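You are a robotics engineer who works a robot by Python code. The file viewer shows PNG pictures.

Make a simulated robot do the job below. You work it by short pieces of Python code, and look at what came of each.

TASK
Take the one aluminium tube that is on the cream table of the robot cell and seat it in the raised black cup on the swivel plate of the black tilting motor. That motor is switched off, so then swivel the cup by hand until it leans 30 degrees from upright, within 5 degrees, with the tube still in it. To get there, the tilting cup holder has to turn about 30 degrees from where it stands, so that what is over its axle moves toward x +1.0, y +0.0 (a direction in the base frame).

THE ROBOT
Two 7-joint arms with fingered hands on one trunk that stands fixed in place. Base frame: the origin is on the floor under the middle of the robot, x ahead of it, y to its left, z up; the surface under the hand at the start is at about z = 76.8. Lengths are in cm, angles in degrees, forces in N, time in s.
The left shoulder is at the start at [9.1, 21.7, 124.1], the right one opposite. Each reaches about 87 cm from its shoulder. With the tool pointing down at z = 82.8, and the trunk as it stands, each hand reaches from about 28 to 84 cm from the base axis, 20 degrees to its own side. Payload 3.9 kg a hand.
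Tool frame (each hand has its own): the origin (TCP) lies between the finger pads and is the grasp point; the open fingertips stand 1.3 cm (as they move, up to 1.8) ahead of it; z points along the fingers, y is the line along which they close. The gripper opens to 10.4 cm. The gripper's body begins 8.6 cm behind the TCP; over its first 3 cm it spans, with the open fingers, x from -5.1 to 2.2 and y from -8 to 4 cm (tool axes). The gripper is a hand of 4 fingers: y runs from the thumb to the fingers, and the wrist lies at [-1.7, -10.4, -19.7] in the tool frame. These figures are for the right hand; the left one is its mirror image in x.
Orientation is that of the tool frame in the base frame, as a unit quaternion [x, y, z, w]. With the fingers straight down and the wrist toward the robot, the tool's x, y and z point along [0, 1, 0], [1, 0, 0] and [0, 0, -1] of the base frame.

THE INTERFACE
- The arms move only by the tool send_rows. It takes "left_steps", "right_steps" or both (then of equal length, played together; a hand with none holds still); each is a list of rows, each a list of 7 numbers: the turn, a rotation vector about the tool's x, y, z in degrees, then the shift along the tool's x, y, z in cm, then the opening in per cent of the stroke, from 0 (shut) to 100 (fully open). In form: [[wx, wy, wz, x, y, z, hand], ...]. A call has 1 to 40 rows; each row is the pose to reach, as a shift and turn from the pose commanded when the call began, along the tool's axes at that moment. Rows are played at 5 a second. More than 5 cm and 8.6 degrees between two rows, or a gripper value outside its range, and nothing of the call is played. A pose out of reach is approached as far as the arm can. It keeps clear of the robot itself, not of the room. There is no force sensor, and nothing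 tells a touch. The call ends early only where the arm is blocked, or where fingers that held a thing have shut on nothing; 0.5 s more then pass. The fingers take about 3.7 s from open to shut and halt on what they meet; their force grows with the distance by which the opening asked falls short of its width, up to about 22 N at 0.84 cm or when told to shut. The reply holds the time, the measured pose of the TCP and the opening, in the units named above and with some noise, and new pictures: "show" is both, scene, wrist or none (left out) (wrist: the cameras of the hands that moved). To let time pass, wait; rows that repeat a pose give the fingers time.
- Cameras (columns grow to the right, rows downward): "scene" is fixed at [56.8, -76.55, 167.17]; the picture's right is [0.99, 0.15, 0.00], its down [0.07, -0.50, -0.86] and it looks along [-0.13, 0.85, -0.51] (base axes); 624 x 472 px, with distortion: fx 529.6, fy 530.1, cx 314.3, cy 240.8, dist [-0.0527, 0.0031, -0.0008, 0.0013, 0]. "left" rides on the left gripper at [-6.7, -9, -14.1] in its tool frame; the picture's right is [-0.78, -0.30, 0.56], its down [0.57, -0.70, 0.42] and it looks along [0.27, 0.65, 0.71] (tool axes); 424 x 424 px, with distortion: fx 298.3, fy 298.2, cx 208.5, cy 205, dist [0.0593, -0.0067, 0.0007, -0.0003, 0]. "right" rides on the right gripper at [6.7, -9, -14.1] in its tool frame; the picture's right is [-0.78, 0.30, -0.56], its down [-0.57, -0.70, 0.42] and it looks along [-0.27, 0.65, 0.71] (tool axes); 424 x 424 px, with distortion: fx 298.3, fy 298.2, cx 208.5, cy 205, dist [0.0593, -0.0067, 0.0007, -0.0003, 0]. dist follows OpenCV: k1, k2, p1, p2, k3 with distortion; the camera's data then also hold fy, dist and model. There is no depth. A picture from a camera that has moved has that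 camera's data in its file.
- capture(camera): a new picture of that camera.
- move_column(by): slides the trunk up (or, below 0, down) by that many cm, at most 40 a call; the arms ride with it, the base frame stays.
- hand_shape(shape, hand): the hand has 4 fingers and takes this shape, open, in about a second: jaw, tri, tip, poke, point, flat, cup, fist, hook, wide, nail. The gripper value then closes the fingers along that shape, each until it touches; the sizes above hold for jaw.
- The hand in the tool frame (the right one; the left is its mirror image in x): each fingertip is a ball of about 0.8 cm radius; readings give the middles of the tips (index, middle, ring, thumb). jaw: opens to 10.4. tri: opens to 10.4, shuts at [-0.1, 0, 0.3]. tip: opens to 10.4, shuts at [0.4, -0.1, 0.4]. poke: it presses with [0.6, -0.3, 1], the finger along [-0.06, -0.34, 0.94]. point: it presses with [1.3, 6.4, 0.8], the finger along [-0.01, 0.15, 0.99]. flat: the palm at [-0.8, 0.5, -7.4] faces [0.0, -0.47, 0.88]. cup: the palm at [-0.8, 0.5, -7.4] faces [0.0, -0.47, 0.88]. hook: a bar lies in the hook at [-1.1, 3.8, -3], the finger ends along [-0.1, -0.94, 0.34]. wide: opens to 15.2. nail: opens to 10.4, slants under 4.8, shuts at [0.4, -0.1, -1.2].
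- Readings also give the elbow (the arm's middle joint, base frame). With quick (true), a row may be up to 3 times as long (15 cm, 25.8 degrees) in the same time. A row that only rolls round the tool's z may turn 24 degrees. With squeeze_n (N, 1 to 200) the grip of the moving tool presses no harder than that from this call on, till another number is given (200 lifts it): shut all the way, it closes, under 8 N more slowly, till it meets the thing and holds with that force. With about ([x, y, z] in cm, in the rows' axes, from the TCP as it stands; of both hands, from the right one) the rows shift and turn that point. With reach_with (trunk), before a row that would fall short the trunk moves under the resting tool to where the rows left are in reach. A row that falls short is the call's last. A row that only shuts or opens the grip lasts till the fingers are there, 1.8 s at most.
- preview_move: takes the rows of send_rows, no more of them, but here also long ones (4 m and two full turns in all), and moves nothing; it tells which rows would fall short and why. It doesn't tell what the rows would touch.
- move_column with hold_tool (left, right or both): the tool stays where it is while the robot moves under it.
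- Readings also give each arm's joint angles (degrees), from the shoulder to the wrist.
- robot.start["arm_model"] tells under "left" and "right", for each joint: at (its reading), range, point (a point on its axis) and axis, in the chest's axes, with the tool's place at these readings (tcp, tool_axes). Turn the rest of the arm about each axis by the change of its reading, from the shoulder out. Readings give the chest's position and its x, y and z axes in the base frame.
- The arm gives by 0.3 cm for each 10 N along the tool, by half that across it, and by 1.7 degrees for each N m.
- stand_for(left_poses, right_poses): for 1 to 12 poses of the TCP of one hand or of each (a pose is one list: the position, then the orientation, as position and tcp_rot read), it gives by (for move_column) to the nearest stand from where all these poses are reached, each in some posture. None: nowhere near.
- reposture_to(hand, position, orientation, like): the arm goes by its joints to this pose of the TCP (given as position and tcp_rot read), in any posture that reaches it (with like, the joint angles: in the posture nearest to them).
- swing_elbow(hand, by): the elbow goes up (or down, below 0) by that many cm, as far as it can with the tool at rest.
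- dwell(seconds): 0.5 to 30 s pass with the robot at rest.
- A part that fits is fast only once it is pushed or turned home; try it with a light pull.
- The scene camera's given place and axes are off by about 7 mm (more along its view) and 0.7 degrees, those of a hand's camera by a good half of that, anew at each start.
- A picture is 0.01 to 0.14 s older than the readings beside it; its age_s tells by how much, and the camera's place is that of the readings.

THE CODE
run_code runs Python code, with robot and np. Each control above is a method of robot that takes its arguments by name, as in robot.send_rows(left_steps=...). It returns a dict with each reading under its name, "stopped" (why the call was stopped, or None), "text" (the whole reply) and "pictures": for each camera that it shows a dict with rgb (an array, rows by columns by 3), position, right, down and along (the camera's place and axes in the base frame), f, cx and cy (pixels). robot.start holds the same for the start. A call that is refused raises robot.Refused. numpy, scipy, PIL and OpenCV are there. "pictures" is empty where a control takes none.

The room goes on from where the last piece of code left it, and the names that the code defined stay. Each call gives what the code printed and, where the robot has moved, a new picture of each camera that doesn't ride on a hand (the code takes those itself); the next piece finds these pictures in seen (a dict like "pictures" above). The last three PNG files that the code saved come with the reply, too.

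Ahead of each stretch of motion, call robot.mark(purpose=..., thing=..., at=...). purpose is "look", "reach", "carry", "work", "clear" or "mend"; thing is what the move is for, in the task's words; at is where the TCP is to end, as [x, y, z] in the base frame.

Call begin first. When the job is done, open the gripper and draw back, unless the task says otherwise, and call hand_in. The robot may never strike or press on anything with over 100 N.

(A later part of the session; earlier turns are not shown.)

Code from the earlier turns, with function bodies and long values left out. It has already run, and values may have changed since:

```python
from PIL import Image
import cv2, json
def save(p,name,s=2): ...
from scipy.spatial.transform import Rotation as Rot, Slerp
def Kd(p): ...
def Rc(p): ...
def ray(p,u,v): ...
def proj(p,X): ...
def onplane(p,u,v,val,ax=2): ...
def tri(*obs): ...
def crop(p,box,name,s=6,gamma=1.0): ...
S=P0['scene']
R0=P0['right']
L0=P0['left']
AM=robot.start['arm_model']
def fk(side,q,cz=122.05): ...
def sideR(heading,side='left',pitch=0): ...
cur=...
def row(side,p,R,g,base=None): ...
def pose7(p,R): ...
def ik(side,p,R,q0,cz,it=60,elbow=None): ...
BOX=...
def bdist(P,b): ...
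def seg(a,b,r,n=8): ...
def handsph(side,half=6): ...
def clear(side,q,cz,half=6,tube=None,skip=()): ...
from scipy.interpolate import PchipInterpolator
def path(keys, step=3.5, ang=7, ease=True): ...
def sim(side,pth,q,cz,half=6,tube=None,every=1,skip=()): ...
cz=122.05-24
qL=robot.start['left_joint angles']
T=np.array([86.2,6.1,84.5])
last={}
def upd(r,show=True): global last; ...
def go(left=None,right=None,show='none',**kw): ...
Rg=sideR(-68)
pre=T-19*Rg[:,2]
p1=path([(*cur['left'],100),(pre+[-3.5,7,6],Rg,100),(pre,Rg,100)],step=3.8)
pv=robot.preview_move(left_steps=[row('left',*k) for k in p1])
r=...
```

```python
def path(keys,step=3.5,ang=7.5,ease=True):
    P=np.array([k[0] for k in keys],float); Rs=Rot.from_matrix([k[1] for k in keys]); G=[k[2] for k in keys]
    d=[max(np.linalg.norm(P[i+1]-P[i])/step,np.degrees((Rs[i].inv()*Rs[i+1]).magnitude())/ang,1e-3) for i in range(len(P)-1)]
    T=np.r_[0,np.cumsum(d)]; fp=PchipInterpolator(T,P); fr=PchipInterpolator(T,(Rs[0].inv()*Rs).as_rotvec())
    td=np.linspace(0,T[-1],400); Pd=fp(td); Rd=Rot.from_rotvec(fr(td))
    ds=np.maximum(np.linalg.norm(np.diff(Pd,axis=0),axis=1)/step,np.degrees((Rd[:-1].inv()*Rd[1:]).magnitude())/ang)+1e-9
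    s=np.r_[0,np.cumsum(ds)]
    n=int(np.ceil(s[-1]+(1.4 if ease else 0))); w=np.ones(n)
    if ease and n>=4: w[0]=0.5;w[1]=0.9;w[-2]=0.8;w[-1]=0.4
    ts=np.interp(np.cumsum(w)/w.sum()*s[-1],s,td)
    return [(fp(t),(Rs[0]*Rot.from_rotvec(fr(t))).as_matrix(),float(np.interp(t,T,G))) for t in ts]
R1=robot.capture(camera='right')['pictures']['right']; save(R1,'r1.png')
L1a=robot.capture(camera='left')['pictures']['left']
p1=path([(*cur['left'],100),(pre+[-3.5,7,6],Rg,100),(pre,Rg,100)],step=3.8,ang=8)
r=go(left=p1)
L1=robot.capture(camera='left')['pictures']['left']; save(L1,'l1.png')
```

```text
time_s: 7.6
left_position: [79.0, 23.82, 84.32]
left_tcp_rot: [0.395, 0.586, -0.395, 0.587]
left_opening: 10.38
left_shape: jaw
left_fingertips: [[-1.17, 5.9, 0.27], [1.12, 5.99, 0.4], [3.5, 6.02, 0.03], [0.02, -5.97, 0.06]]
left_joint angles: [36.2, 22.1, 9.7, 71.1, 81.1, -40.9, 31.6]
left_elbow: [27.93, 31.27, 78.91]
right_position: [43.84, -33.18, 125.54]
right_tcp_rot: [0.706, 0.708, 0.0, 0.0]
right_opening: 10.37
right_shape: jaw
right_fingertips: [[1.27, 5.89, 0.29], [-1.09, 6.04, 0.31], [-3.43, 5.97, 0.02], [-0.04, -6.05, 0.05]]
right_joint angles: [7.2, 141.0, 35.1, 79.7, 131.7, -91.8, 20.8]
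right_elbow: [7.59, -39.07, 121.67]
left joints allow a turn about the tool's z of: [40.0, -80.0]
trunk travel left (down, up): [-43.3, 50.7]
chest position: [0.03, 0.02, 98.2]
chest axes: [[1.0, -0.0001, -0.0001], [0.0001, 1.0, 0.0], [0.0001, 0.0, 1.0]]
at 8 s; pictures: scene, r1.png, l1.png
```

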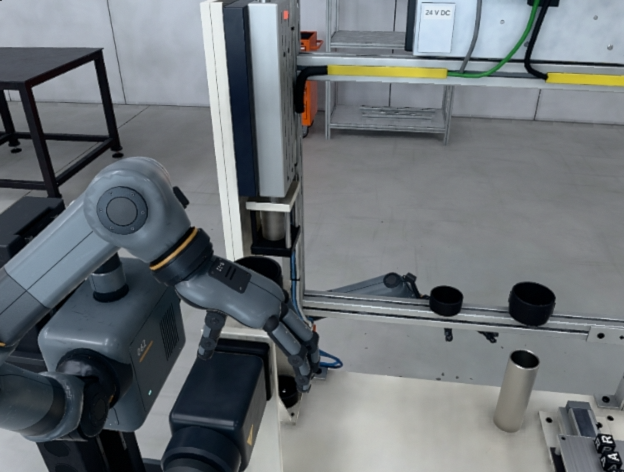

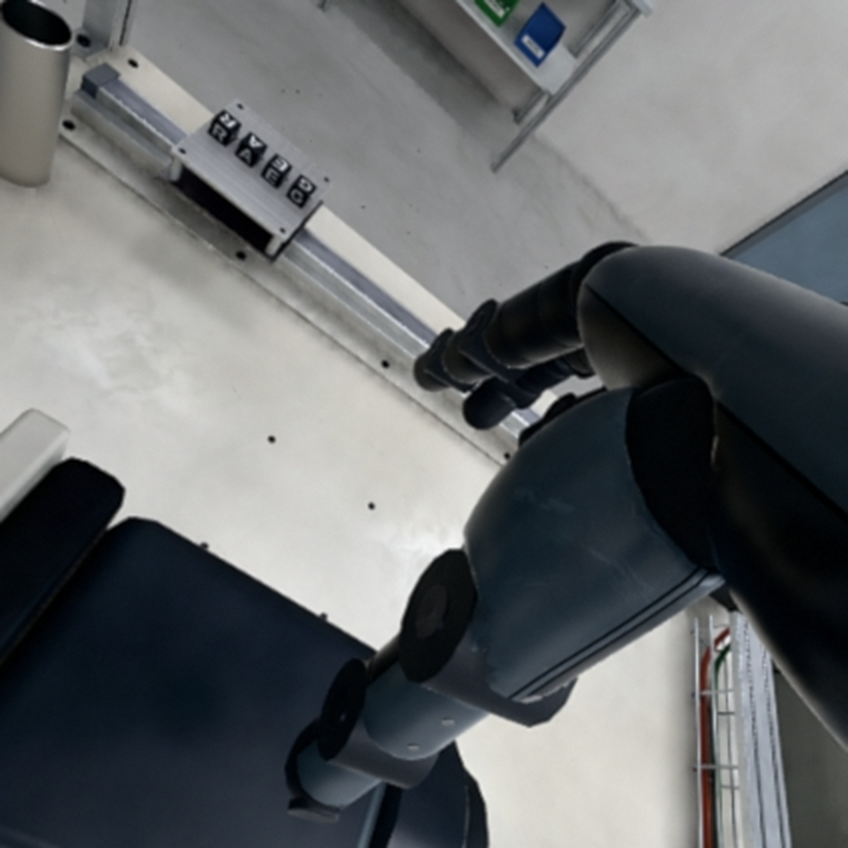

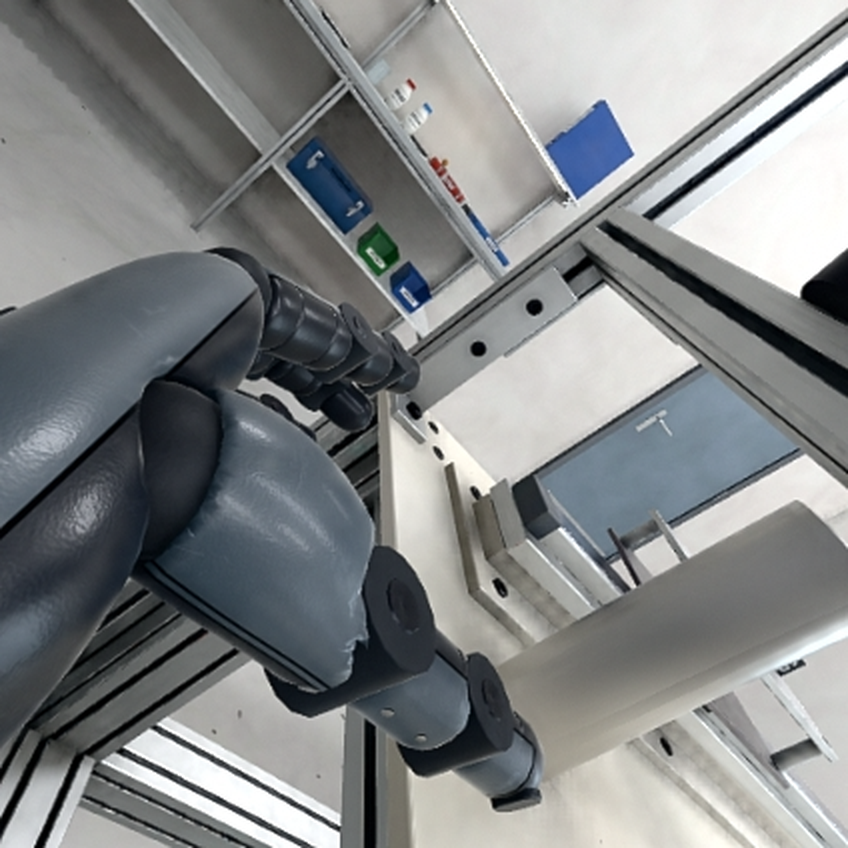

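```python
from scipy.optimize import least_squares
def h2(u,v): return ((u-0.5)/2,(v-0.5)/2)
def circ(c,r,ax=(0,0,1),n=60):
    ax=np.array(ax,float);ax/=np.linalg.norm(ax); a=np.cross(ax,[0,1,0.01]);a/=np.linalg.norm(a);b=np.cross(ax,a)
    t=np.linspace(0,2*np.pi,n); return np.array(c)+r*(np.outer(np.cos(t),a)+np.outer(np.sin(t),b))
def overlay(p,curves,name,s=3,box=None,gamma=1.0):
    im=((p['rgb']/255.)**gamma*255).astype(np.uint8); im=cv2.resize(im,None,fx=s,fy=s,interpolation=cv2.INTER_CUBIC)
    for c in curves:
        c=np.atleast_2d(c); c=c[((c-p['position'])@p['along'])>0.55*np.linalg.norm(c-p['position'],axis=1)]
        if len(c)==0: continue
        for u,v in proj(p,c): cv2.circle(im,(int(round((u+.5)*s-.5)),int(round((v+.5)*s-.5))),1,(255,40,0),-1)
    if box: im=im[box[1]*s:box[3]*s,box[0]*s:box[2]*s]
    Image.fromarray(im).save(name)
sil=[(L1,*h2(500,667)),(L1,*h2(790,505)),(L1,*h2(548,780)),(L1,*h2(846,634)),(R1,*h2(71,50)),(R1,*h2(52,165))]
def res(x):
    o=[]
    for s_ in sil:
        c,d=ray(*s_); n=np.cross(d,[0,0,1]);n/=np.linalg.norm(n); o.append(abs(n@(np.array([x[0],x[1],0])-c))-x[2])
    return o
f=least_squares(res,[86.2,6.1,2.75]);print(f.x,f.fun)
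print('top',tri((R1,*h2(36,24)),(S,524.5,358.5)))
print('tube top edge L1',onplane(L1,*h2(797,501),88.3,0))
for nm,y,pp in [('outer bottom',16.2,[(582,243),(846,457)]),('inner bottom',12,[(604,281),(846,491)]),('outer top',16.2,[(617,207),(846,324)])]:
    print(nm,[onplane(L1,*h2(*a),y,1) for a in pp])
print('table edge',[onplane(L1,*h2(*a),76.8) for a in [(390,430),(395,540),(413,840)]])
print('bolt',tri((L1,*h2(414,410)),(R1,*h2(84,41)),(L0,361,138)))
print('motor corner far',tri((R1,*h2(140,519)),(S,262,358)),'mount',tri((R1,*h2(32,410)),(S,273.5,333)))
lines=[np.linspace([42,y,z],[112,y,z],150) for y in (12,16.2) for z in (95.8,100)]
overlay(L1,[circ([*f.x[:2],z],f.x[2]) for z in (76.8,84.5,94.7)]+lines,'o1.png')
```

```text
[85.15  5.36  2.77] [-0.    0.    0.03 -0.03  0.02 -0.02]
top (array([86.41,  6.2 , 94.7 ]), [0.16, 0.16])
tube top edge L1 [88.3   5.92 95.03]
outer bottom [array([107.08,  16.2 ,  95.54]), array([80.3 , 16.2 , 95.44])]
inner bottom [array([108.66,  12.  ,  95.53]), array([82.61, 12.  , 95.59])]
outer top [array([108.41,  16.2 ,  98.87]), array([85.47, 16.2 , 99.07])]
table edge [array([103.55,  15.09,  76.8 ]), array([91.44, 15.14, 76.8 ]), array([76.54, 14.94, 76.8 ])]
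bolt (array([107.59,  13.47,  78.36]), [0.37, 0.42, 0.1])
motor corner far (array([ 42.47, -26.61, 119.36]), [0.05, 0.05]) mount (array([ 43.25, -22.35, 120.21]), [0.1, 0.1])
at 8 s; pictures: o1.png
```

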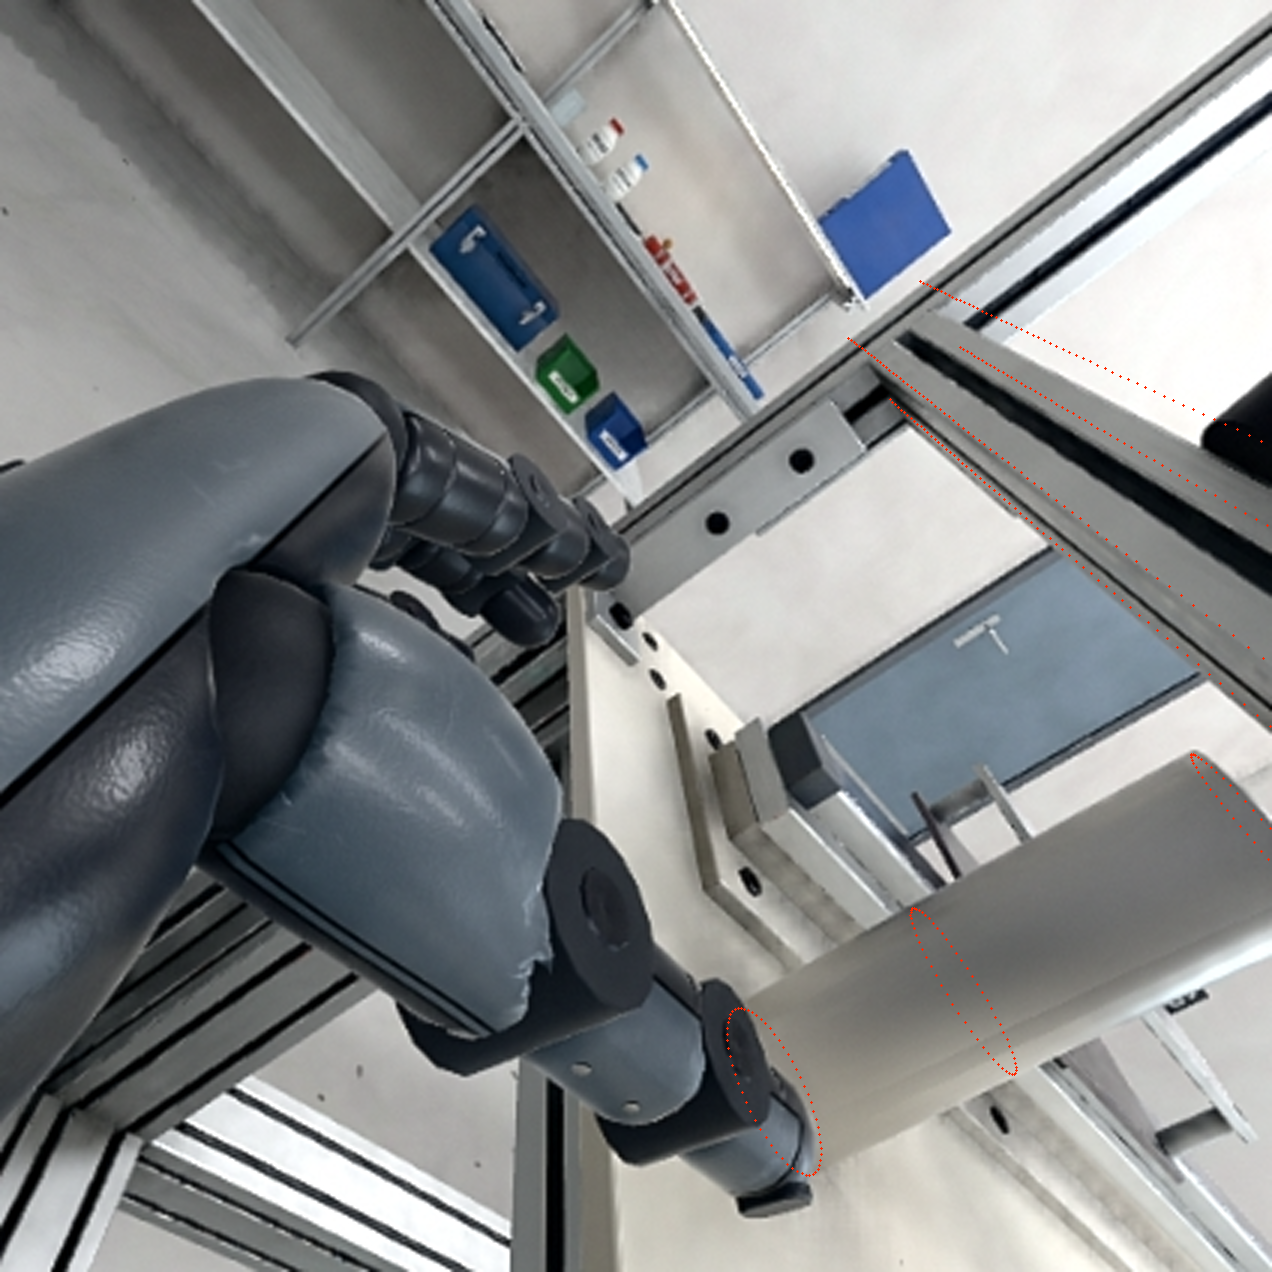

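```python
S1=robot.capture(camera='scene')['pictures']['scene']
def avg(cam,n=6):
    ps=[robot.capture(camera=cam)['pictures'][cam] for _ in range(n)]; p=dict(ps[0])
    p['rgb']=np.mean([a['rgb'] for a in ps],0).astype(np.uint8)
    for k in ('position','right','down','along'): p[k]=np.mean([a[k] for a in ps],0)
    return p
def tips(side,r=None):
    r=r or last; return np.array(r[side+'_fingertips'])@Rot.from_quat(r[side+'_tcp_rot']).as_matrix().T+r[side+'_position']
def tipc(p,side,n=24): return [circ(t,0.8,t-p['position'],n) for t in tips(side)]
rd1=last
overlay(L1,tipc(L1,'left'),'o1.png',5,(130,150,300,424),0.7)
overlay(S1,tipc(S1,'left',12),'o2.png',10,(400,290,530,360),0.7)
overlay(S1,tipc(S1,'right',16),'o3.png',8,(180,310,340,410),0.6)
print(L1['position'],R1['position'])
```

```text
[65.42 33.4  91.  ] [ 34.9  -26.43 139.65]
at 8 s; pictures: o1.png, o2.png, o3.png
```

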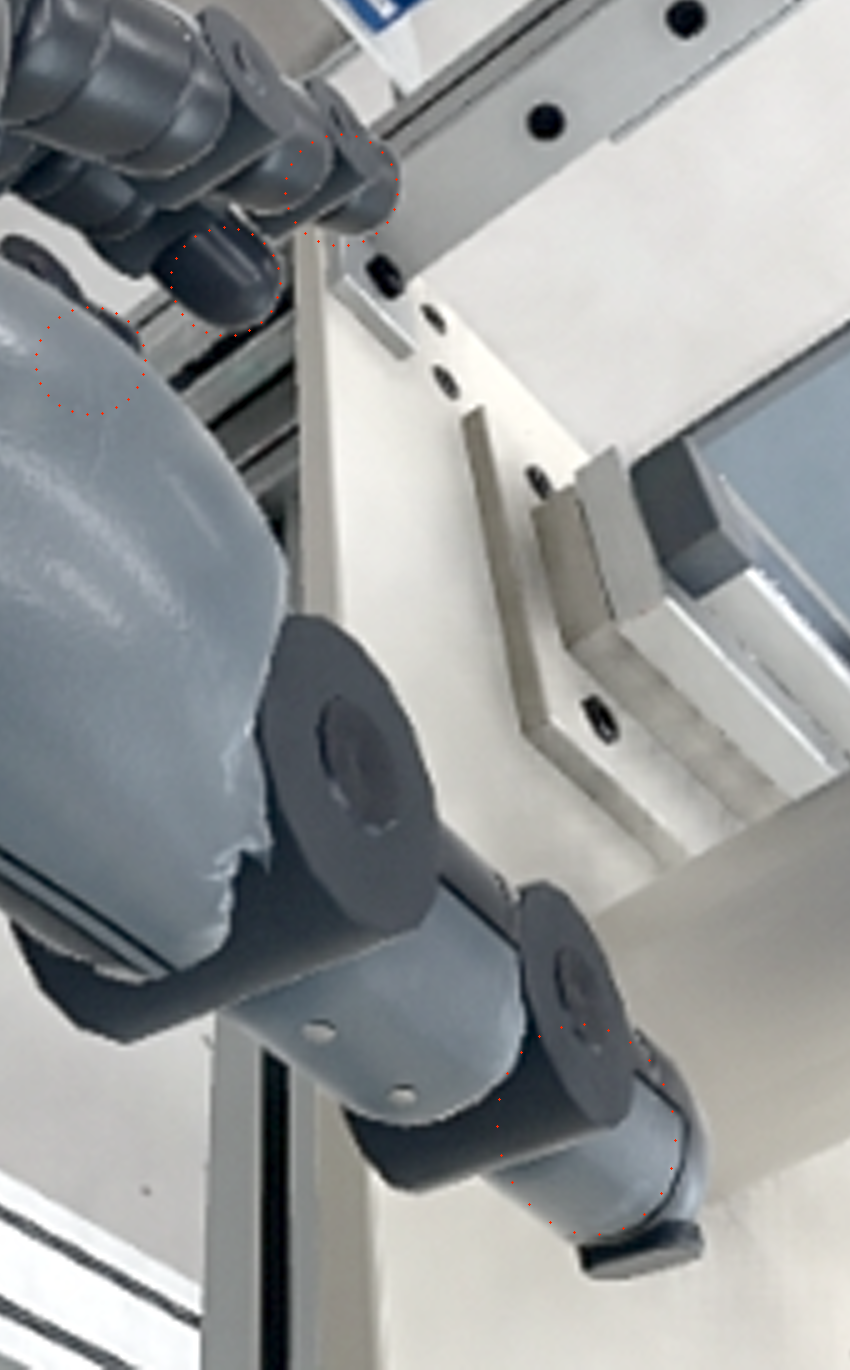

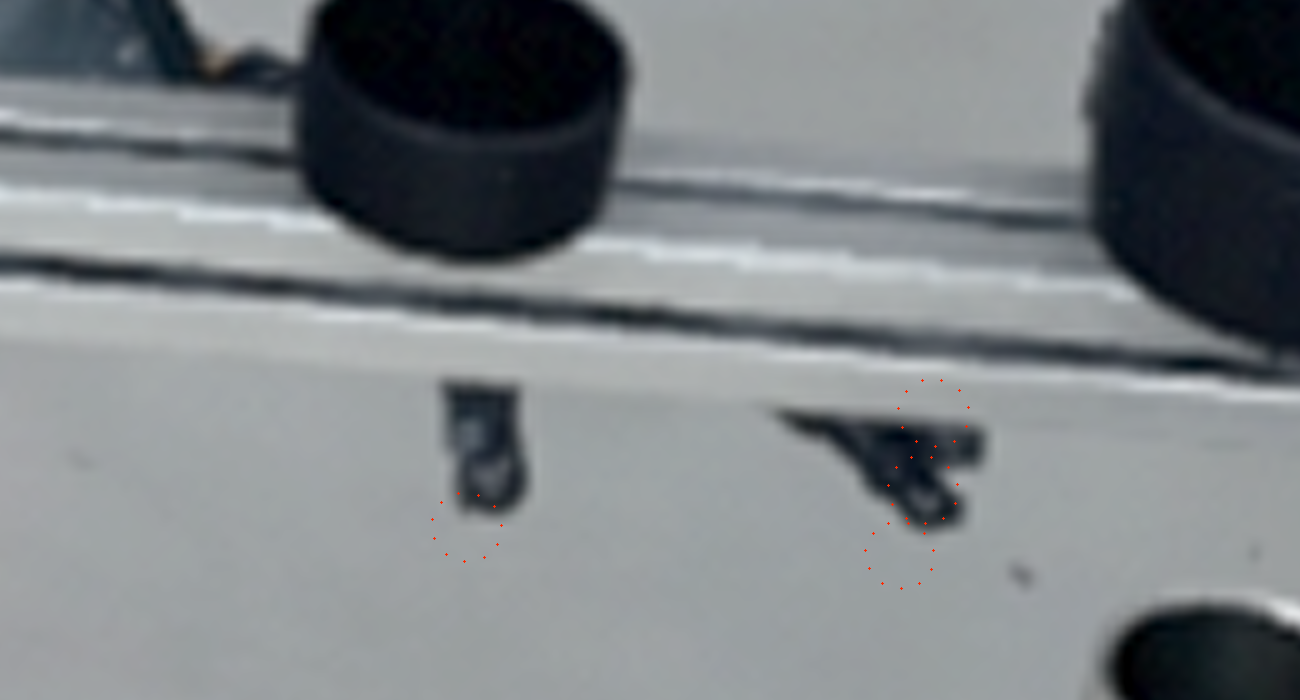

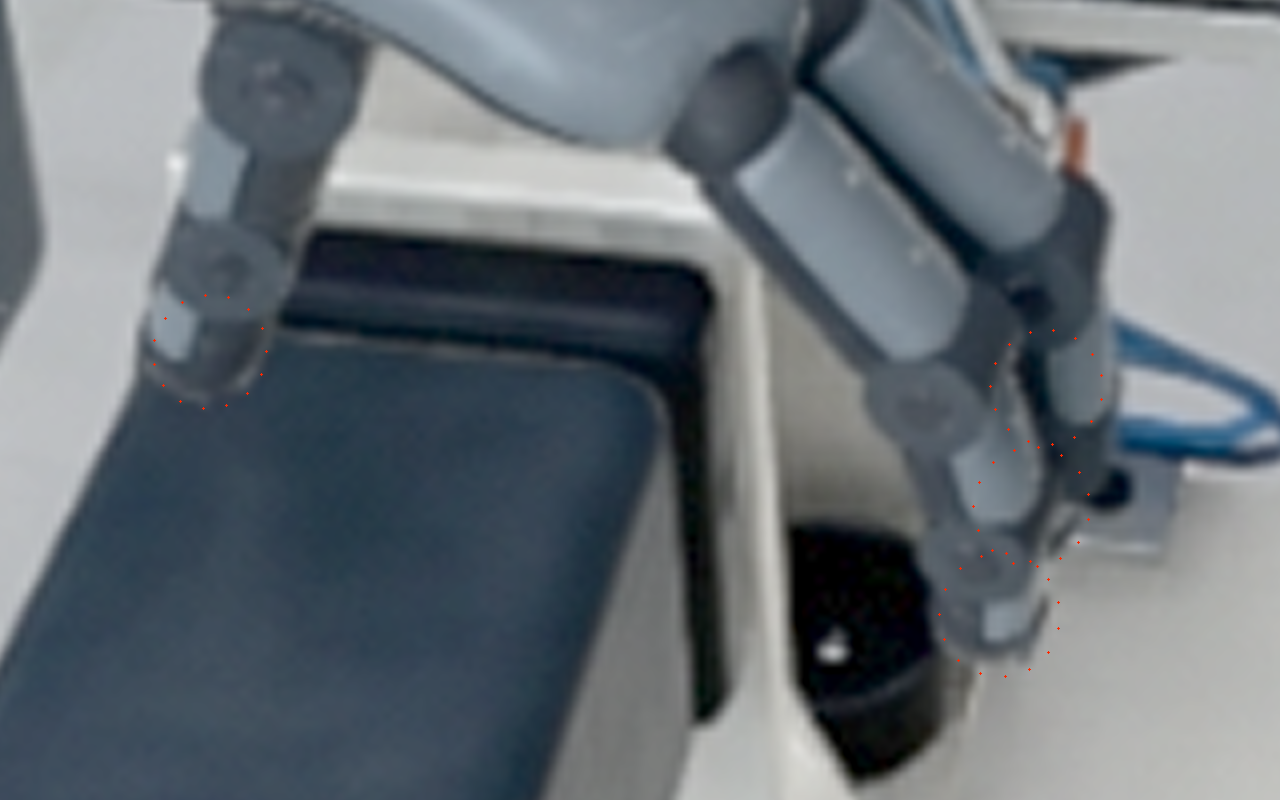

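```python
CAL={'S':np.zeros(6),'L':np.zeros(6),'R':np.zeros(6)}
def cal(p,k,x=None):
    x=CAL[k] if x is None else x; q=dict(p); R=Rc(p); q['position']=p['position']+R@x[:3]; R=R@Rot.from_rotvec(np.radians(x[3:])).as_matrix()
    q['right'],q['down'],q['along']=R.T; return q
tl,tr=tips('left',rd1),tips('right',rd1); tr0=tips('right',robot.start)
known=[('S',S,tl[3],(448.5,337.5),1),('S',S,tl[2],(492.3,339.2),1),('S',S,tr[3],(204.9,352.6),1.2),('S',S,tr[2],(303.3,384.9),1.2),
 ('S',S,tr0[3],(175.7,151),2),('S',S,tr0[2],(299.7,172),2),
 ('L',L1,tl[0],(198.5,186.5),1.5),('L',L1,tl[1],(175,204.8),1.5),('R',R1,tr[0],h2(435,368),2),('R',R1,tr[1],h2(484,407),2)]
pts={'farbolt':[('S',S,(606,399)),('R',R0,(30,86)),('R',R1,h2(84,41)),('L',L0,(361,138)),('L',L1,h2(414,410))],
 'linbolt':[('S',S,(548.6,419.7)),('R',R0,h2(46,249)),('R',R1,h2(69,125)),('L',L1,h2(500,588))],
 'hole':[('S',S,(609.8,417.8)),('R',R0,h2(102,184)),('R',R1,h2(133,63)),('L',L1,h2(433,427))],
 'tubetop':[('S',S,(524.5,358.7)),('R',R1,h2(36,24))],
 'die':[('S',S,(563,437.8)),('R',R0,h2(135,276)),('R',R1,h2(182,151))],
 'mot':[('S',S,(262,358)),('R',R0,(23,321)),('R',R1,h2(140,519))]}
sil2=[('L',L1,h2(500,667)),('L',L1,h2(790,505)),('L',L1,h2(548,780)),('L',L1,h2(846,634)),('R',R1,h2(71,50)),('R',R1,h2(52,165)),('S',S,(508.3,360)),('S',S,(493.3,418)),('S',S,(538.6,365)),('S',S,(521,424))]
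names=list(pts)
def resb(x):
    C={'S':x[:6],'L':x[6:12],'R':x[12:18]}; o=list(x[:6]/[.5,.5,.9,.5,.5,.5])+list(x[6:18]/.3)
    for k,p,X,uv,s in known: o+=list((proj(cal(p,k,C[k]),X)[0]-uv)/s)
    for i,n in enumerate(names):
        for k,p,uv in pts[n]: o+=list((proj(cal(p,k,C[k]),x[19+3*i:22+3*i])[0]-uv)/(2.5 if n=='mot' else 0.8))
    i=names.index('tubetop')
    for k,p,uv in sil2:
        c,d=ray(cal(p,k,C[k]),*uv); n=np.cross(d,[0,0,1]);n/=np.linalg.norm(n); o.append((abs(n@(x[19+3*i:22+3*i]-c))-x[18])/0.12)
    return np.array(o)
x0=np.r_[np.zeros(18),2.75,np.concatenate([tri(*[(p,*uv) for k,p,uv in pts[n]])[0] for n in names])]
fb=least_squares(resb,x0,loss='soft_l1'); print(fb.x[:19]); print(dict(zip(names,fb.x[19:].reshape(-1,3)))); print(fb.fun.round(1))
CAL={'S':fb.x[:6],'L':fb.x[6:12],'R':fb.x[12:18]}
Sc=cal(S,'S'); Lc=cal(L1,'L')
print('table edge',[onplane(Sc,u,v,76.8) for u,v in [(345,371),(500,387)]],onplane(Lc,*h2(395,540),76.8))
print('post foot',onplane(Sc,307,378,77.2),onplane(Sc,326,379,77.2),'tube base',onplane(Sc,507,422,76.8))
for nm,y,pp in [('outer bottom',15,[(582,243),(846,457)]),('inner bottom',11,[(604,281),(846,491)]),('outer top',15,[(617,207),(846,324)])]:
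    print(nm,[onplane(Lc,*h2(*a),y,1) for a in pp])
```

```text
[ 0.2  -0.03  1.22 -0.52 -0.19  0.25 -0.1   0.07  0.26  0.06  0.14 -0.03  0.07  0.23  0.59 -0.2  -0.04 -0.06  2.77]
{'farbolt': array([107.9 ,  13.15,  77.86]), 'linbolt': array([93.98,  5.57, 77.94]), 'hole': array([111.35,   8.9 ,  77.02]), 'tubetop': array([85.53,  5.03, 94.74]), 'die': array([91.38, -7.77, 88.29]), 'mot': array([ 42.47, -27.04, 119.26])}
[ 0.4 -0.1  1.4 -1.  -0.4  0.5 -0.3  0.2  0.9  0.2  0.5 -0.1  0.2  0.8  2.  -0.7 -0.1 -0.2  0.2  0.4  0.1  1.3 -0.5 -1.   1.2 -0.1 -0.3  0.2  0.6
  0.6 -0.1  0.1 -0.   0.3 -0.2  0.4  0.3 -0.3 -0.3 -0.2  0.5 -0.7  0.1  0.1  0.3 -0.1 -0.3  0.  -0.1 -0.1  0.2 -0.3 -0.1  0.5  0.  -0.1 21.8  0.2
 -1.3 -0.1 -2.1  0.1  0.4  0.4 -0.4 -0.1  0.2  0.   0.1 -0.3  0.1  0.  -0.1  0.3 -0.5  0.2 -0.6 -0.6  0.3  0.  -0.  -0.   0.5  0.1 -0.1 -0.5 -0.2
 -0.1  0.1  0.3]
table edge [array([50.14, 15.19, 76.8 ]), array([85.51, 14.9 , 76.8 ])] [91.47 15.15 76.8 ]
post foot [41.73 11.31 77.2 ] [46.1  11.62 77.2 ] tube base [85.55  4.86 76.8 ]
outer bottom [array([109.91,  15.  ,  95.76]), array([81.44, 15.  , 95.6 ])]
inner bottom [array([110.65,  11.  ,  95.66]), array([83.52, 11.  , 95.67])]
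outer top [array([111.33,  15.  ,  99.31]), array([86.94, 15.  , 99.47])]
at 8 s; pictures: none, as the robot has not moved
```

```python
del pts['die']; names=list(pts)
x0=np.r_[np.zeros(18),2.75,np.concatenate([tri(*[(p,*uv) for k,p,uv in pts[n]])[0] for n in names])]
fb=least_squares(resb,x0,loss='soft_l1'); print(fb.x[:19]); print(dict(zip(names,fb.x[19:].reshape(-1,3))))
CAL={'S':fb.x[:6],'L':fb.x[6:12],'R':fb.x[12:18]}; Sc=cal(S,'S')
BOX.update({'table':([30,-70,70],[116,15.2,76.8]),'post':([37,11,70],[42,15.2,200]),'rail':([42,11,95.5],[112,15.2,99.7]),
 'beam':([42,10,144],[112,15.2,200]),'cupS':([67,9.6,99.5],[73.5,16.2,103.5]),'cupL':([82.2,8.6,99.5],[91,17.4,105.3]),'col':([29.5,-2,76],[35,9,162]),'press':([35,-2,111],[43,9,162])})
T=np.array([85.4,5.1,84.5])
for h in (-68,-73,-76):
    Rg=sideR(h); G=T+0.1*Rg[:,2]
    p2=path([(*cur['left'],100),(G-8*Rg[:,2],Rg,100),(G,Rg,100)],step=3)
    print(h); q=sim('left',p2,last['left_joint angles'],98.1,every=2)
    print(robot.preview_move(left_steps=[row('left',*k) for k in p2])['text'])
```

```text
[ 0.19 -0.01  1.22 -0.51 -0.18  0.27 -0.1   0.07  0.26  0.06  0.14 -0.02  0.07  0.23  0.58 -0.2  -0.03 -0.06  2.77]
{'farbolt': array([107.9 ,  13.15,  77.86]), 'linbolt': array([93.98,  5.57, 77.94]), 'hole': array([111.37,   8.89,  77.02]), 'tubetop': array([85.53,  5.03, 94.74]), 'mot': array([ 42.47, -27.04, 119.26])}
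-68
0 [79.3 22.5 84.4] [ 36.  21.   9.  71.  80. -40.  33.] 0.0 elb [27.7 30.9 78.8] {'hand': ('table', 8.0), 'arm': ('table', 11.1)}
2 [80.7 17.8 84.5] [ 39.  18.   5.  70.  75. -35.  36.] 0.0 elb [28.7 28.7 79. ] {'hand': ('table', 5.1), 'arm': ('table', 9.0)}
4 [82.3 12.8 84.5] [ 43.  14.   2.  66.  71. -31.  37.] 0.0 elb [30.1 26.3 79.8] {'hand': ('table', 3.2), 'arm': ('table', 6.7)}
6 [84.2  7.9 84.5] [ 48.  10.   0.  59.  70. -27.  36.] 0.0 elb [31.9 23.6 81.6] {'hand': ('rail', 2.4), 'arm': ('post', 3.9)}
8 [85.4  5.  84.5] [ 53.   8.  -0.  52.  72. -24.  32.] 0.0 elb [33.2 22.  83.4] {'hand': ('rail', 1.5), 'arm': ('post', 1.9)}
every row is in reach
left fingertips at the last pose, as now bent (base frame): [[91.0, 6.9, 85.8], [91.1, 6.8, 83.5], [91.0, 7.2, 81.1], [79.9, 2.6, 84.6]]
-73
0 [79.5 22.6 84.4] [ 37.  21.   9.  70.  81. -41.  31.] 0.0 elb [28.1 30.9 79.2] {'hand': ('table', 8.0), 'arm': ('table', 11.1)}
2 [81.2 18.  84.5] [ 43.  19.   7.  63.  82. -40.  28.] 0.0 elb [30.2 29.  80.7] {'hand': ('table', 5.0), 'arm': ('table', 9.5)}
4 [83.  13.  84.5] [ 48.  15.   5.  57.  82. -38.  25.] 0.0 elb [32.  26.6 82.3] {'hand': ('table', 3.2), 'arm': ('post', 7.5)}
6 [84.6  8.  84.5] [ 54.  12.   4.  50.  82. -34.  23.] 0.0 elb [33.6 23.9 84.1] {'hand': ('table', 2.9), 'arm': ('post', 4.5)}
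8 [85.4  5.  84.5] [ 58.   9.   4.  43.  83. -31.  19.] 0.0 elb [34.6 22.2 85.7] {'hand': ('rail', 1.7), 'arm': ('post', 2.5)}
every row is in reach
left fingertips at the last pose, as now bent (base frame): [[91.1, 6.4, 85.8], [91.2, 6.3, 83.5], [91.1, 6.7, 81.1], [79.7, 3.1, 84.6]]
-76
0 [79.6 22.6 84.4] [ 38.  22.   9.  69.  82. -42.  30.] 0.0 elb [28.3 30.9 79.4] {'hand': ('table', 8.1), 'arm': ('table', 11.2)}
2 [81.6 18.1 84.5] [ 46.  20.   8.  58.  86. -43.  23.] 0.0 elb [31.2 29.  81.9] {'hand': ('table', 5.0), 'arm': ('table', 9.9)}
4 [83.4 13.1 84.5] [ 53.  16.   8.  49.  87. -42.  18.] 0.0 elb [33.4 26.6 84.3] {'hand': ('table', 3.2), 'arm': ('post', 7.2)}
6 [84.8  8.1 84.5] [ 58.  13.   7.  42.  87. -38.  15.] 0.0 elb [34.8 23.9 86.3] {'hand': ('table', 2.9), 'arm': ('post', 4.2)}
8 [85.4  5.  84.5] [ 62.  10.   8.  35.  88. -36.  11.] 0.0 elb [35.6 22.2 88. ] {'hand': ('rail', 1.9), 'arm': ('post', 2.4)}
every row is in reach
left fingertips at the last pose, as now bent (base frame): [[91.2, 6.1, 85.8], [91.3, 6.0, 83.5], [91.2, 6.4, 81.1], [79.6, 3.4, 84.6]]
at 8 s; pictures: scene
```

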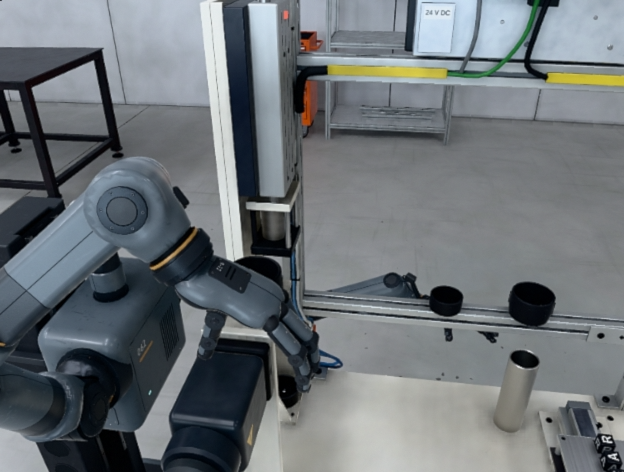

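```python
Rg=sideR(-68); G=np.array([85.4,5.1,84.4])-0.2*Rg[:,2]
robot.mark(purpose='reach',thing='aluminium tube',at=[float(x) for x in G])
r=upd(robot.swing_elbow(hand='left',by=6))
p2=path([(*cur['left'],100),(G-8*Rg[:,2],Rg,100),(G,Rg,100)],step=2.5)
q=sim('left',p2,last['left_joint angles'],98.1,every=3)
if clear('left',q,98.1)['arm'][1]>2.5:
    r=go(left=p2)
L2=robot.capture(camera='left')['pictures']['left']
overlay(cal(L2,'L'),[circ([85.4,5.1,z],2.77) for z in (76.8,84.4,94.7)],'o1.png',2)
```

```text
time_s: 8.9
left_position: [79.08, 23.97, 84.27]
left_tcp_rot: [0.395, 0.586, -0.394, 0.587]
left_opening: 10.38
left_shape: jaw
left_fingertips: [[-1.17, 5.9, 0.27], [1.12, 5.99, 0.4], [3.5, 6.02, 0.03], [0.02, -5.97, 0.06]]
left_joint angles: [38.9, 45.1, -19.8, 70.0, 118.9, -22.4, 24.6]
left_elbow: [27.05, 39.68, 84.46]
right_position: [43.85, -33.19, 125.53]
right_tcp_rot: [0.706, 0.708, 0.0, 0.0]
right_opening: 10.37
right_shape: jaw
right_fingertips: [[1.27, 5.89, 0.29], [-1.09, 6.04, 0.31], [-3.43, 5.97, 0.02], [-0.04, -6.05, 0.05]]
right_joint angles: [7.2, 140.9, 35.1, 79.7, 131.6, -91.7, 20.8]
right_elbow: [7.59, -39.07, 121.67]
trunk travel left (down, up): [-43.3, 50.7]
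chest position: [0.04, 0.01, 98.2]
chest axes: [[1.0, 0.0, -0.0002], [0.0, 1.0, 0.0001], [0.0002, -0.0001, 1.0]]
0 [79.3 22.9 84.3] [ 40.  44. -21.  70. 118. -21.  25.] 0.0 elb [27.2 39.4 84.7] {'hand': ('table', 8.1), 'arm': ('table', 18.5)}
3 [81.1 16.4 84.4] [ 46.  42. -31.  69. 115. -13.  31.] 0.0 elb [29.6 37.3 85.6] {'hand': ('table', 4.2), 'arm': ('table', 12.4)}
6 [83.3  9.9 84.4] [ 54.  36. -39.  63. 113.  -7.  35.] 0.0 elb [32.5 33.5 87. ] {'hand': ('table', 2.8), 'arm': ('table', 6.6)}
9 [85.3  5.3 84.4] [ 58.  26. -36.  53. 110.  -8.  31.] 0.0 elb [34.5 28.6 87.3] {'hand': ('rail', 1.6), 'arm': ('table', 3.2)}
time_s: 11.4
left_position: [85.23, 5.17, 84.48]
left_tcp_rot: [0.396, 0.586, -0.395, 0.586]
left_opening: 10.38
left_shape: jaw
left_fingertips: [[-1.17, 5.9, 0.27], [1.12, 5.99, 0.4], [3.5, 6.02, 0.03], [0.02, -5.97, 0.06]]
left_joint angles: [58.7, 28.1, -39.7, 54.4, 111.4, -6.1, 33.7]
left_elbow: [34.33, 29.16, 87.73]
right_position: [43.86, -33.18, 125.54]
right_tcp_rot: [0.706, 0.708, 0.0, 0.0]
right_opening: 10.37
right_shape: jaw
right_fingertips: [[1.27, 5.89, 0.29], [-1.09, 6.04, 0.31], [-3.43, 5.97, 0.02], [-0.04, -6.05, 0.05]]
right_joint angles: [7.1, 141.1, 35.2, 79.5, 131.7, -91.8, 20.7]
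right_elbow: [7.59, -39.07, 121.67]
left joints allow a turn about the tool's z of: [0.0, 0.0]
trunk travel left (down, up): [-43.3, 50.7]
chest position: [0.05, 0.01, 98.16]
chest axes: [[1.0, 0.0, -0.0003], [0.0, 1.0, 0.0001], [0.0003, -0.0001, 1.0]]
at 11 s; pictures: scene, o1.png
```

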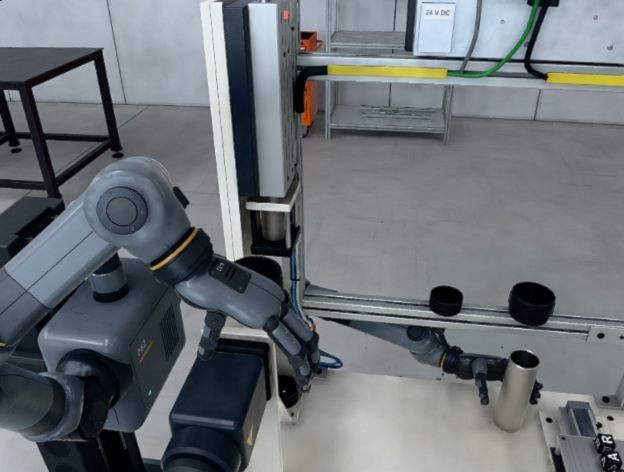

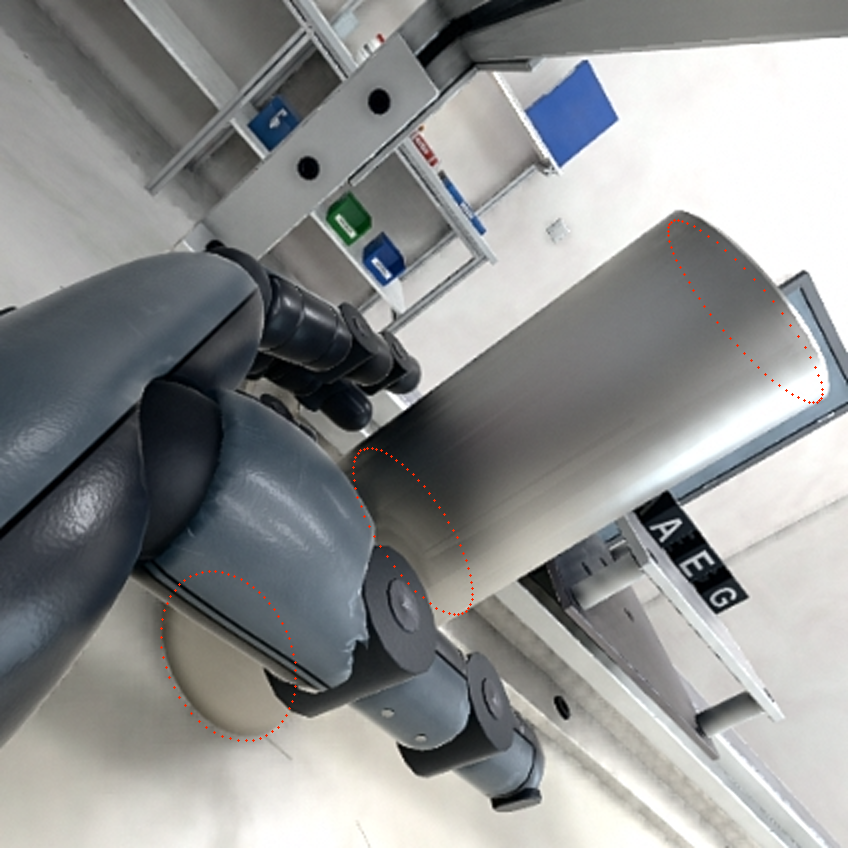

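```python
r=upd(robot.send_rows(left_steps=[[0,0,0,0,0,0,0]]*2))
L3=robot.capture(camera='left')['pictures']['left']
overlay(cal(L3,'L'),[circ([85.4,5.1,z],2.8) for z in (76.8,84.4,94.9)],'o1.png',2)
S3=robot.capture(camera='scene')['pictures']['scene']; crop(S3,(380,290,580,450),'c1.png',5,0.7)
```

```text
time_s: 14.3
left_position: [85.11, 4.97, 84.57]
left_tcp_rot: [0.396, 0.586, -0.395, 0.586]
left_opening: 4.72
left_shape: jaw
left_fingertips: [[-0.95, 3.04, 0.35], [1.13, 2.97, 0.33], [3.16, 3.05, -0.06], [0.01, -3.73, 0.3]]
left_joint angles: [58.7, 28.2, -40.0, 54.5, 111.4, -5.9, 33.9]
left_elbow: [34.33, 29.16, 87.73]
right_position: [43.83, -33.2, 125.53]
right_tcp_rot: [0.706, 0.708, 0.0, 0.0]
right_opening: 10.37
right_shape: jaw
right_fingertips: [[1.27, 5.89, 0.29], [-1.09, 6.04, 0.31], [-3.43, 5.97, 0.02], [-0.04, -6.05, 0.05]]
right_joint angles: [7.1, 141.0, 35.1, 79.6, 131.7, -91.8, 20.7]
right_elbow: [7.59, -39.07, 121.67]
left joints allow a turn about the tool's z of: [0.0, 0.0]
trunk travel left (down, up): [-43.3, 50.7]
chest position: [0.03, -0.0, 98.17]
chest axes: [[1.0, -0.0002, -0.0001], [0.0002, 1.0, 0.0002], [0.0001, -0.0002, 1.0]]
at 14 s; pictures: scene, o1.png, c1.png
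```

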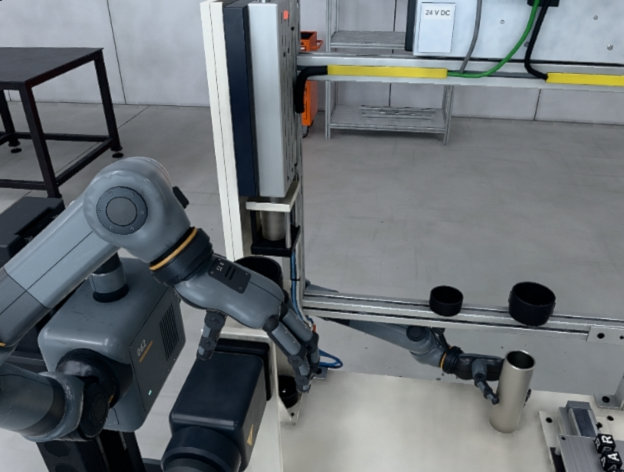

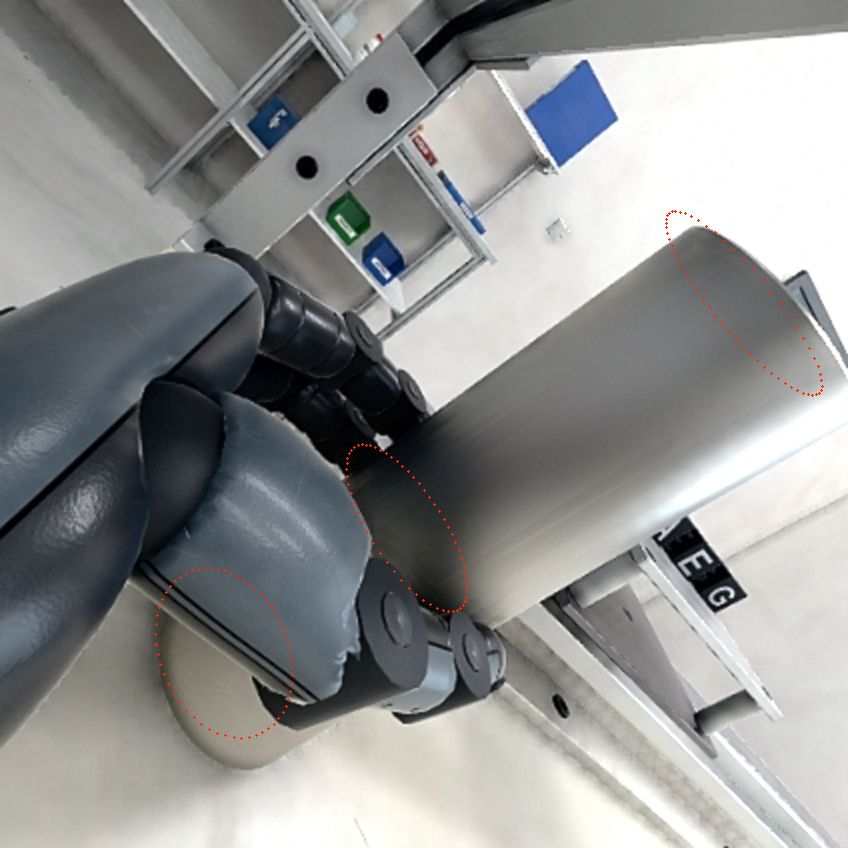

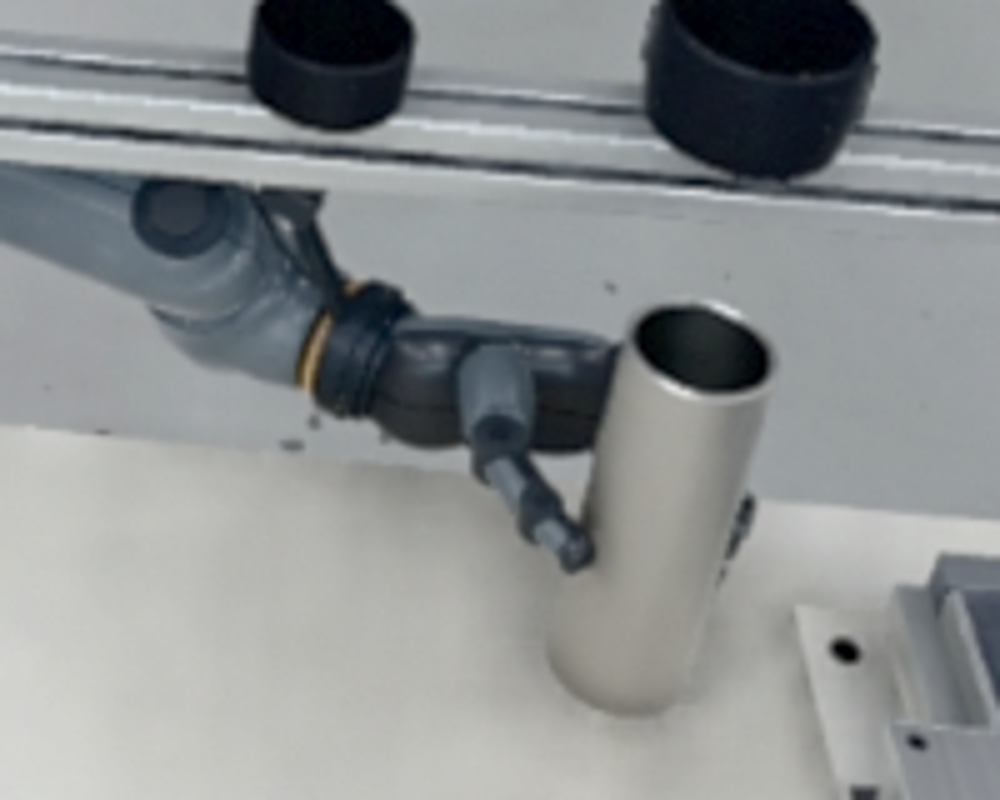

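```python
def fit_tube(obs,x0,rad=2.77,zref=85):
    def res(x):
        a=np.array([x[2],x[3],1]);o=[]
        for p,uv in obs:
            c,d=ray(p,*uv); n=np.cross(d,a);n/=np.linalg.norm(n); o.append(abs(n@(np.array([x[0],x[1],zref])-c))-rad)
        return o
    f=least_squares(res,x0); return f.x,f.fun
Lc=cal(L3,'L')
c5=lambda u,v:(380+(u+.5)/5-.5,290+(v+.5)/5-.5)
x,fun=fit_tube([(Lc,h2(435,410)),(Lc,h2(685,230)),(Lc,h2(500,624)),(Lc,h2(845,420)),(Sc,c5(625,340)),(Sc,c5(548,645)),(Sc,c5(773,385)),(Sc,c5(693,680))],[84.6,5.1,0,0])
print(x,fun)
p0,Rl=cur['left']; tc=Rl.T@(np.array([x[0],x[1],85.85])-p0); ta=Rl.T@np.array([x[2],x[3],1]); ta/=np.linalg.norm(ta); print(tc,ta)
def tubepts(c,a,L=18.1,r=2.8): return np.vstack([circ(c+a*t,r,a,16) for t in np.linspace(-L/2,L/2,9)])
tubeL=tubepts(tc,ta)
hax=np.array([0,0.602,0.799])
def rolled(h,roll,up=0):
    R=sideR(h); w=R@hax; lat=np.cross(w,[0,0,1])
    return Rot.from_rotvec(lat*np.radians(up)).as_matrix()@R@Rot.from_rotvec(hax*np.radians(roll)).as_matrix()
print(rolled(-68,60)[:,2])
keys=[(*cur['left'],0),([84.4,5.8,85.9],rolled(-68,8,3),0),([81,10.5,85.7],rolled(-68,60),0),([73,27,85.7],rolled(-72,60),0),([70.5,30.5,89],rolled(-75,50),0),([66,28,100],rolled(-80,0),0)]
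p3=path(keys,step=3.2,ang=7.5)
q=sim('left',p3,last['left_joint angles'],98.1,half=3.4,tube=tubeL)
print(robot.preview_move(left_steps=[row('left',*k) for k in p3])['text'])
```

```text
[84.71  4.68 -0.    0.01] [0.16 0.04 0.12 0.09 0.01 0.15 0.05 0.18]
[-1.28 -0.48  0.12] [-1.    0.   -0.01]
[ 0.53 -0.67 -0.52]
0 [84.8  5.3 85.3] [ 58.  28. -38.  56. 110.  -6.  31.] 0.0 elb [34.2 29.6 87.3] {'hand': ('rail', 1.1), 'arm': ('table', 3.7), 'tube': ('table', 0.6)}
1 [84.3  6.  85.9] [ 55.  28. -32.  59. 107.  -8.  23.] 0.0 elb [33.5 29.9 86.1] {'hand': ('rail', 1.1), 'arm': ('table', 4.4), 'tube': ('table', 0.9)}
2 [83.8  6.5 85.9] [ 53.  28. -29.  61. 104.  -9.  16.] 0.0 elb [33.1 30.2 85.5] {'hand': ('rail', 1.4), 'arm': ('table', 5.0), 'tube': ('table', 0.7)}
3 [83.5  7.  85.9] [ 52.  29. -31.  63. 101.  -8.  13.] 0.0 elb [32.8 31.  85.5] {'hand': ('rail', 1.5), 'arm': ('table', 5.7), 'tube': ('table', 0.6)}
4 [83.2  7.4 85.8] [ 53.  33. -36.  66.  98.  -6.  14.] 0.0 elb [32.7 32.3 86.3] {'hand': ('rail', 1.7), 'arm': ('table', 6.6), 'tube': ('table', 0.7)}
5 [82.8  7.8 85.8] [ 60.  41. -55.  68. 100.   4.  21.] 0.0 elb [33.4 34.8 90.4] {'hand': ('rail', 1.9), 'arm': ('table', 7.4), 'tube': ('table', 0.9)}
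6 [82.5  8.3 85.8] [ 65.  46. -64.  71. 112.   8.  11.] 0.0 elb [33.6 36.  93.3] {'hand': ('rail', 2.1), 'arm': ('rail', 7.6), 'tube': ('table', 1.2)}
7 [82.   9.  85.7] [ 70.  50. -72.  74. 119.  11.   2.] 0.0 elb [33.6 36.9 95.8] {'hand': ('rail', 2.0), 'arm': ('rail', 7.3), 'tube': ('table', 1.7)}
8 [80.8 10.9 85.7] [ 72.  55. -75.  79. 122.  12.  -2.] 0.0 elb [32.6 38.7 97.4] {'hand': ('rail', 1.8), 'arm': ('rail', 8.2), 'tube': ('table', 2.2)}
9 [79.4 13.7 85.7] [ 67.  59. -71.  83. 114.  11.   2.] 0.0 elb [30.7 40.9 96.5] {'hand': ('rail', 2.8), 'arm': ('rail', 10.7), 'tube': ('table', 3.4)}
10 [78.1 16.6 85.7] [ 59.  62. -63.  86. 101.   9.  12.] 0.0 elb [28.6 42.8 94.8] {'hand': ('rail', 4.0), 'arm': ('rail', 13.4), 'tube': ('rail', 2.7)}
11 [76.7 19.6 85.7] [ 56.  66. -64.  87.  81.  11.  31.] 0.0 elb [26.9 44.3 94.6] {'hand': ('rail', 5.9), 'arm': ('rail', 16.2), 'tube': ('rail', 2.6)}
12 [75.4 22.4 85.7] [ 58.  71. -71.  88.  73.  18.  43.] 0.0 elb [25.6 45.5 96.5] {'hand': ('rail', 8.3), 'arm': ('rail', 19.1), 'tube': ('rail', 2.7)}
13 [74.  25.3 85.7] [ 60.  75. -77.  88.  67.  23.  52.] 0.0 elb [24.4 46.5 97.9] {'hand': ('rail', 10.4), 'arm': ('col', 19.7), 'tube': ('rail', 4.0)}
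14 [72.4 28.  86. ] [ 61.  79. -82.  88.  61.  29.  60.] 0.0 elb [23.2 47.2 99.2] {'hand': ('rail', 12.5), 'arm': ('col', 19.7), 'tube': ('rail', 5.8)}
15 [71.1 30.1 88. ] [ 64.  83. -87.  87.  56.  33.  74.] 0.0 elb [ 22.2  47.7 100.7] {'hand': ('rail', 13.7), 'arm': ('col', 19.6), 'tube': ('rail', 6.7)}
16 [69.9 30.5 90.1] [ 67.  85. -89.  88.  53.  35.  85.] 0.0 elb [ 21.4  48.  101.9] {'hand': ('rail', 13.8), 'arm': ('col', 19.5), 'tube': ('cupS', 7.1)}
17 [68.8 30.5 92.1] [ 69.  87. -91.  89.  52.  36.  94.] 0.0 elb [ 20.7  48.3 102.8] {'hand': ('cupS', 13.6), 'arm': ('col', 19.5), 'tube': ('cupS', 7.1)}
18 [67.9 30.3 93.9] [ 71.  89. -93.  91.  50.  37. 104.] 0.0 elb [ 20.   48.4 103.6] {'hand': ('cupS', 13.2), 'arm': ('col', 19.5), 'tube': ('cupS', 7.8)}
19 [67.1 30.1 95.5] [ 73.  91. -94.  92.  49.  37. 113.] 0.0 elb [ 19.4  48.6 104.3] {'hand': ('cupS', 12.8), 'arm': ('col', 19.4), 'tube': ('cupS', 8.5)}
20 [66.6 29.6 97.1] [ 75.  92. -95.  94.  49.  37. 121.] 0.0 elb [ 18.8  48.7 104.9] {'hand': ('cupS', 12.4), 'arm': ('col', 19.4), 'tube': ('cupS', 9.3)}
21 [66.2 29.  98.5] [ 77.  93. -95.  96.  49.  36. 129.] 0.0 elb [ 18.4  48.7 105.4] {'hand': ('cupS', 11.8), 'arm': ('col', 19.4), 'tube': ('cupS', 9.5)}
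22 [66.  28.4 99.5] [ 78.  94. -96.  97.  49.  35. 135.] 0.0 elb [ 18.2  48.7 105.7] {'hand': ('cupS', 11.2), 'arm': ('col', 19.4), 'tube': ('cupS', 9.2)}
23 [ 66.  28. 100.] [ 79.  94. -96.  98.  49.  34. 138.] 0.0 elb [ 18.1  48.7 105.8] {'hand': ('cupS', 10.8), 'arm': ('col', 19.4), 'tube': ('cupS', 8.9)}
every row is in reach
left fingertips at the last pose, as now bent (base frame): [[69.2, 28.3, 100.9], [69.2, 28.3, 98.9], [69.2, 28.7, 96.8], [62.6, 27.2, 100.0]]
at 14 s; pictures: scene
```

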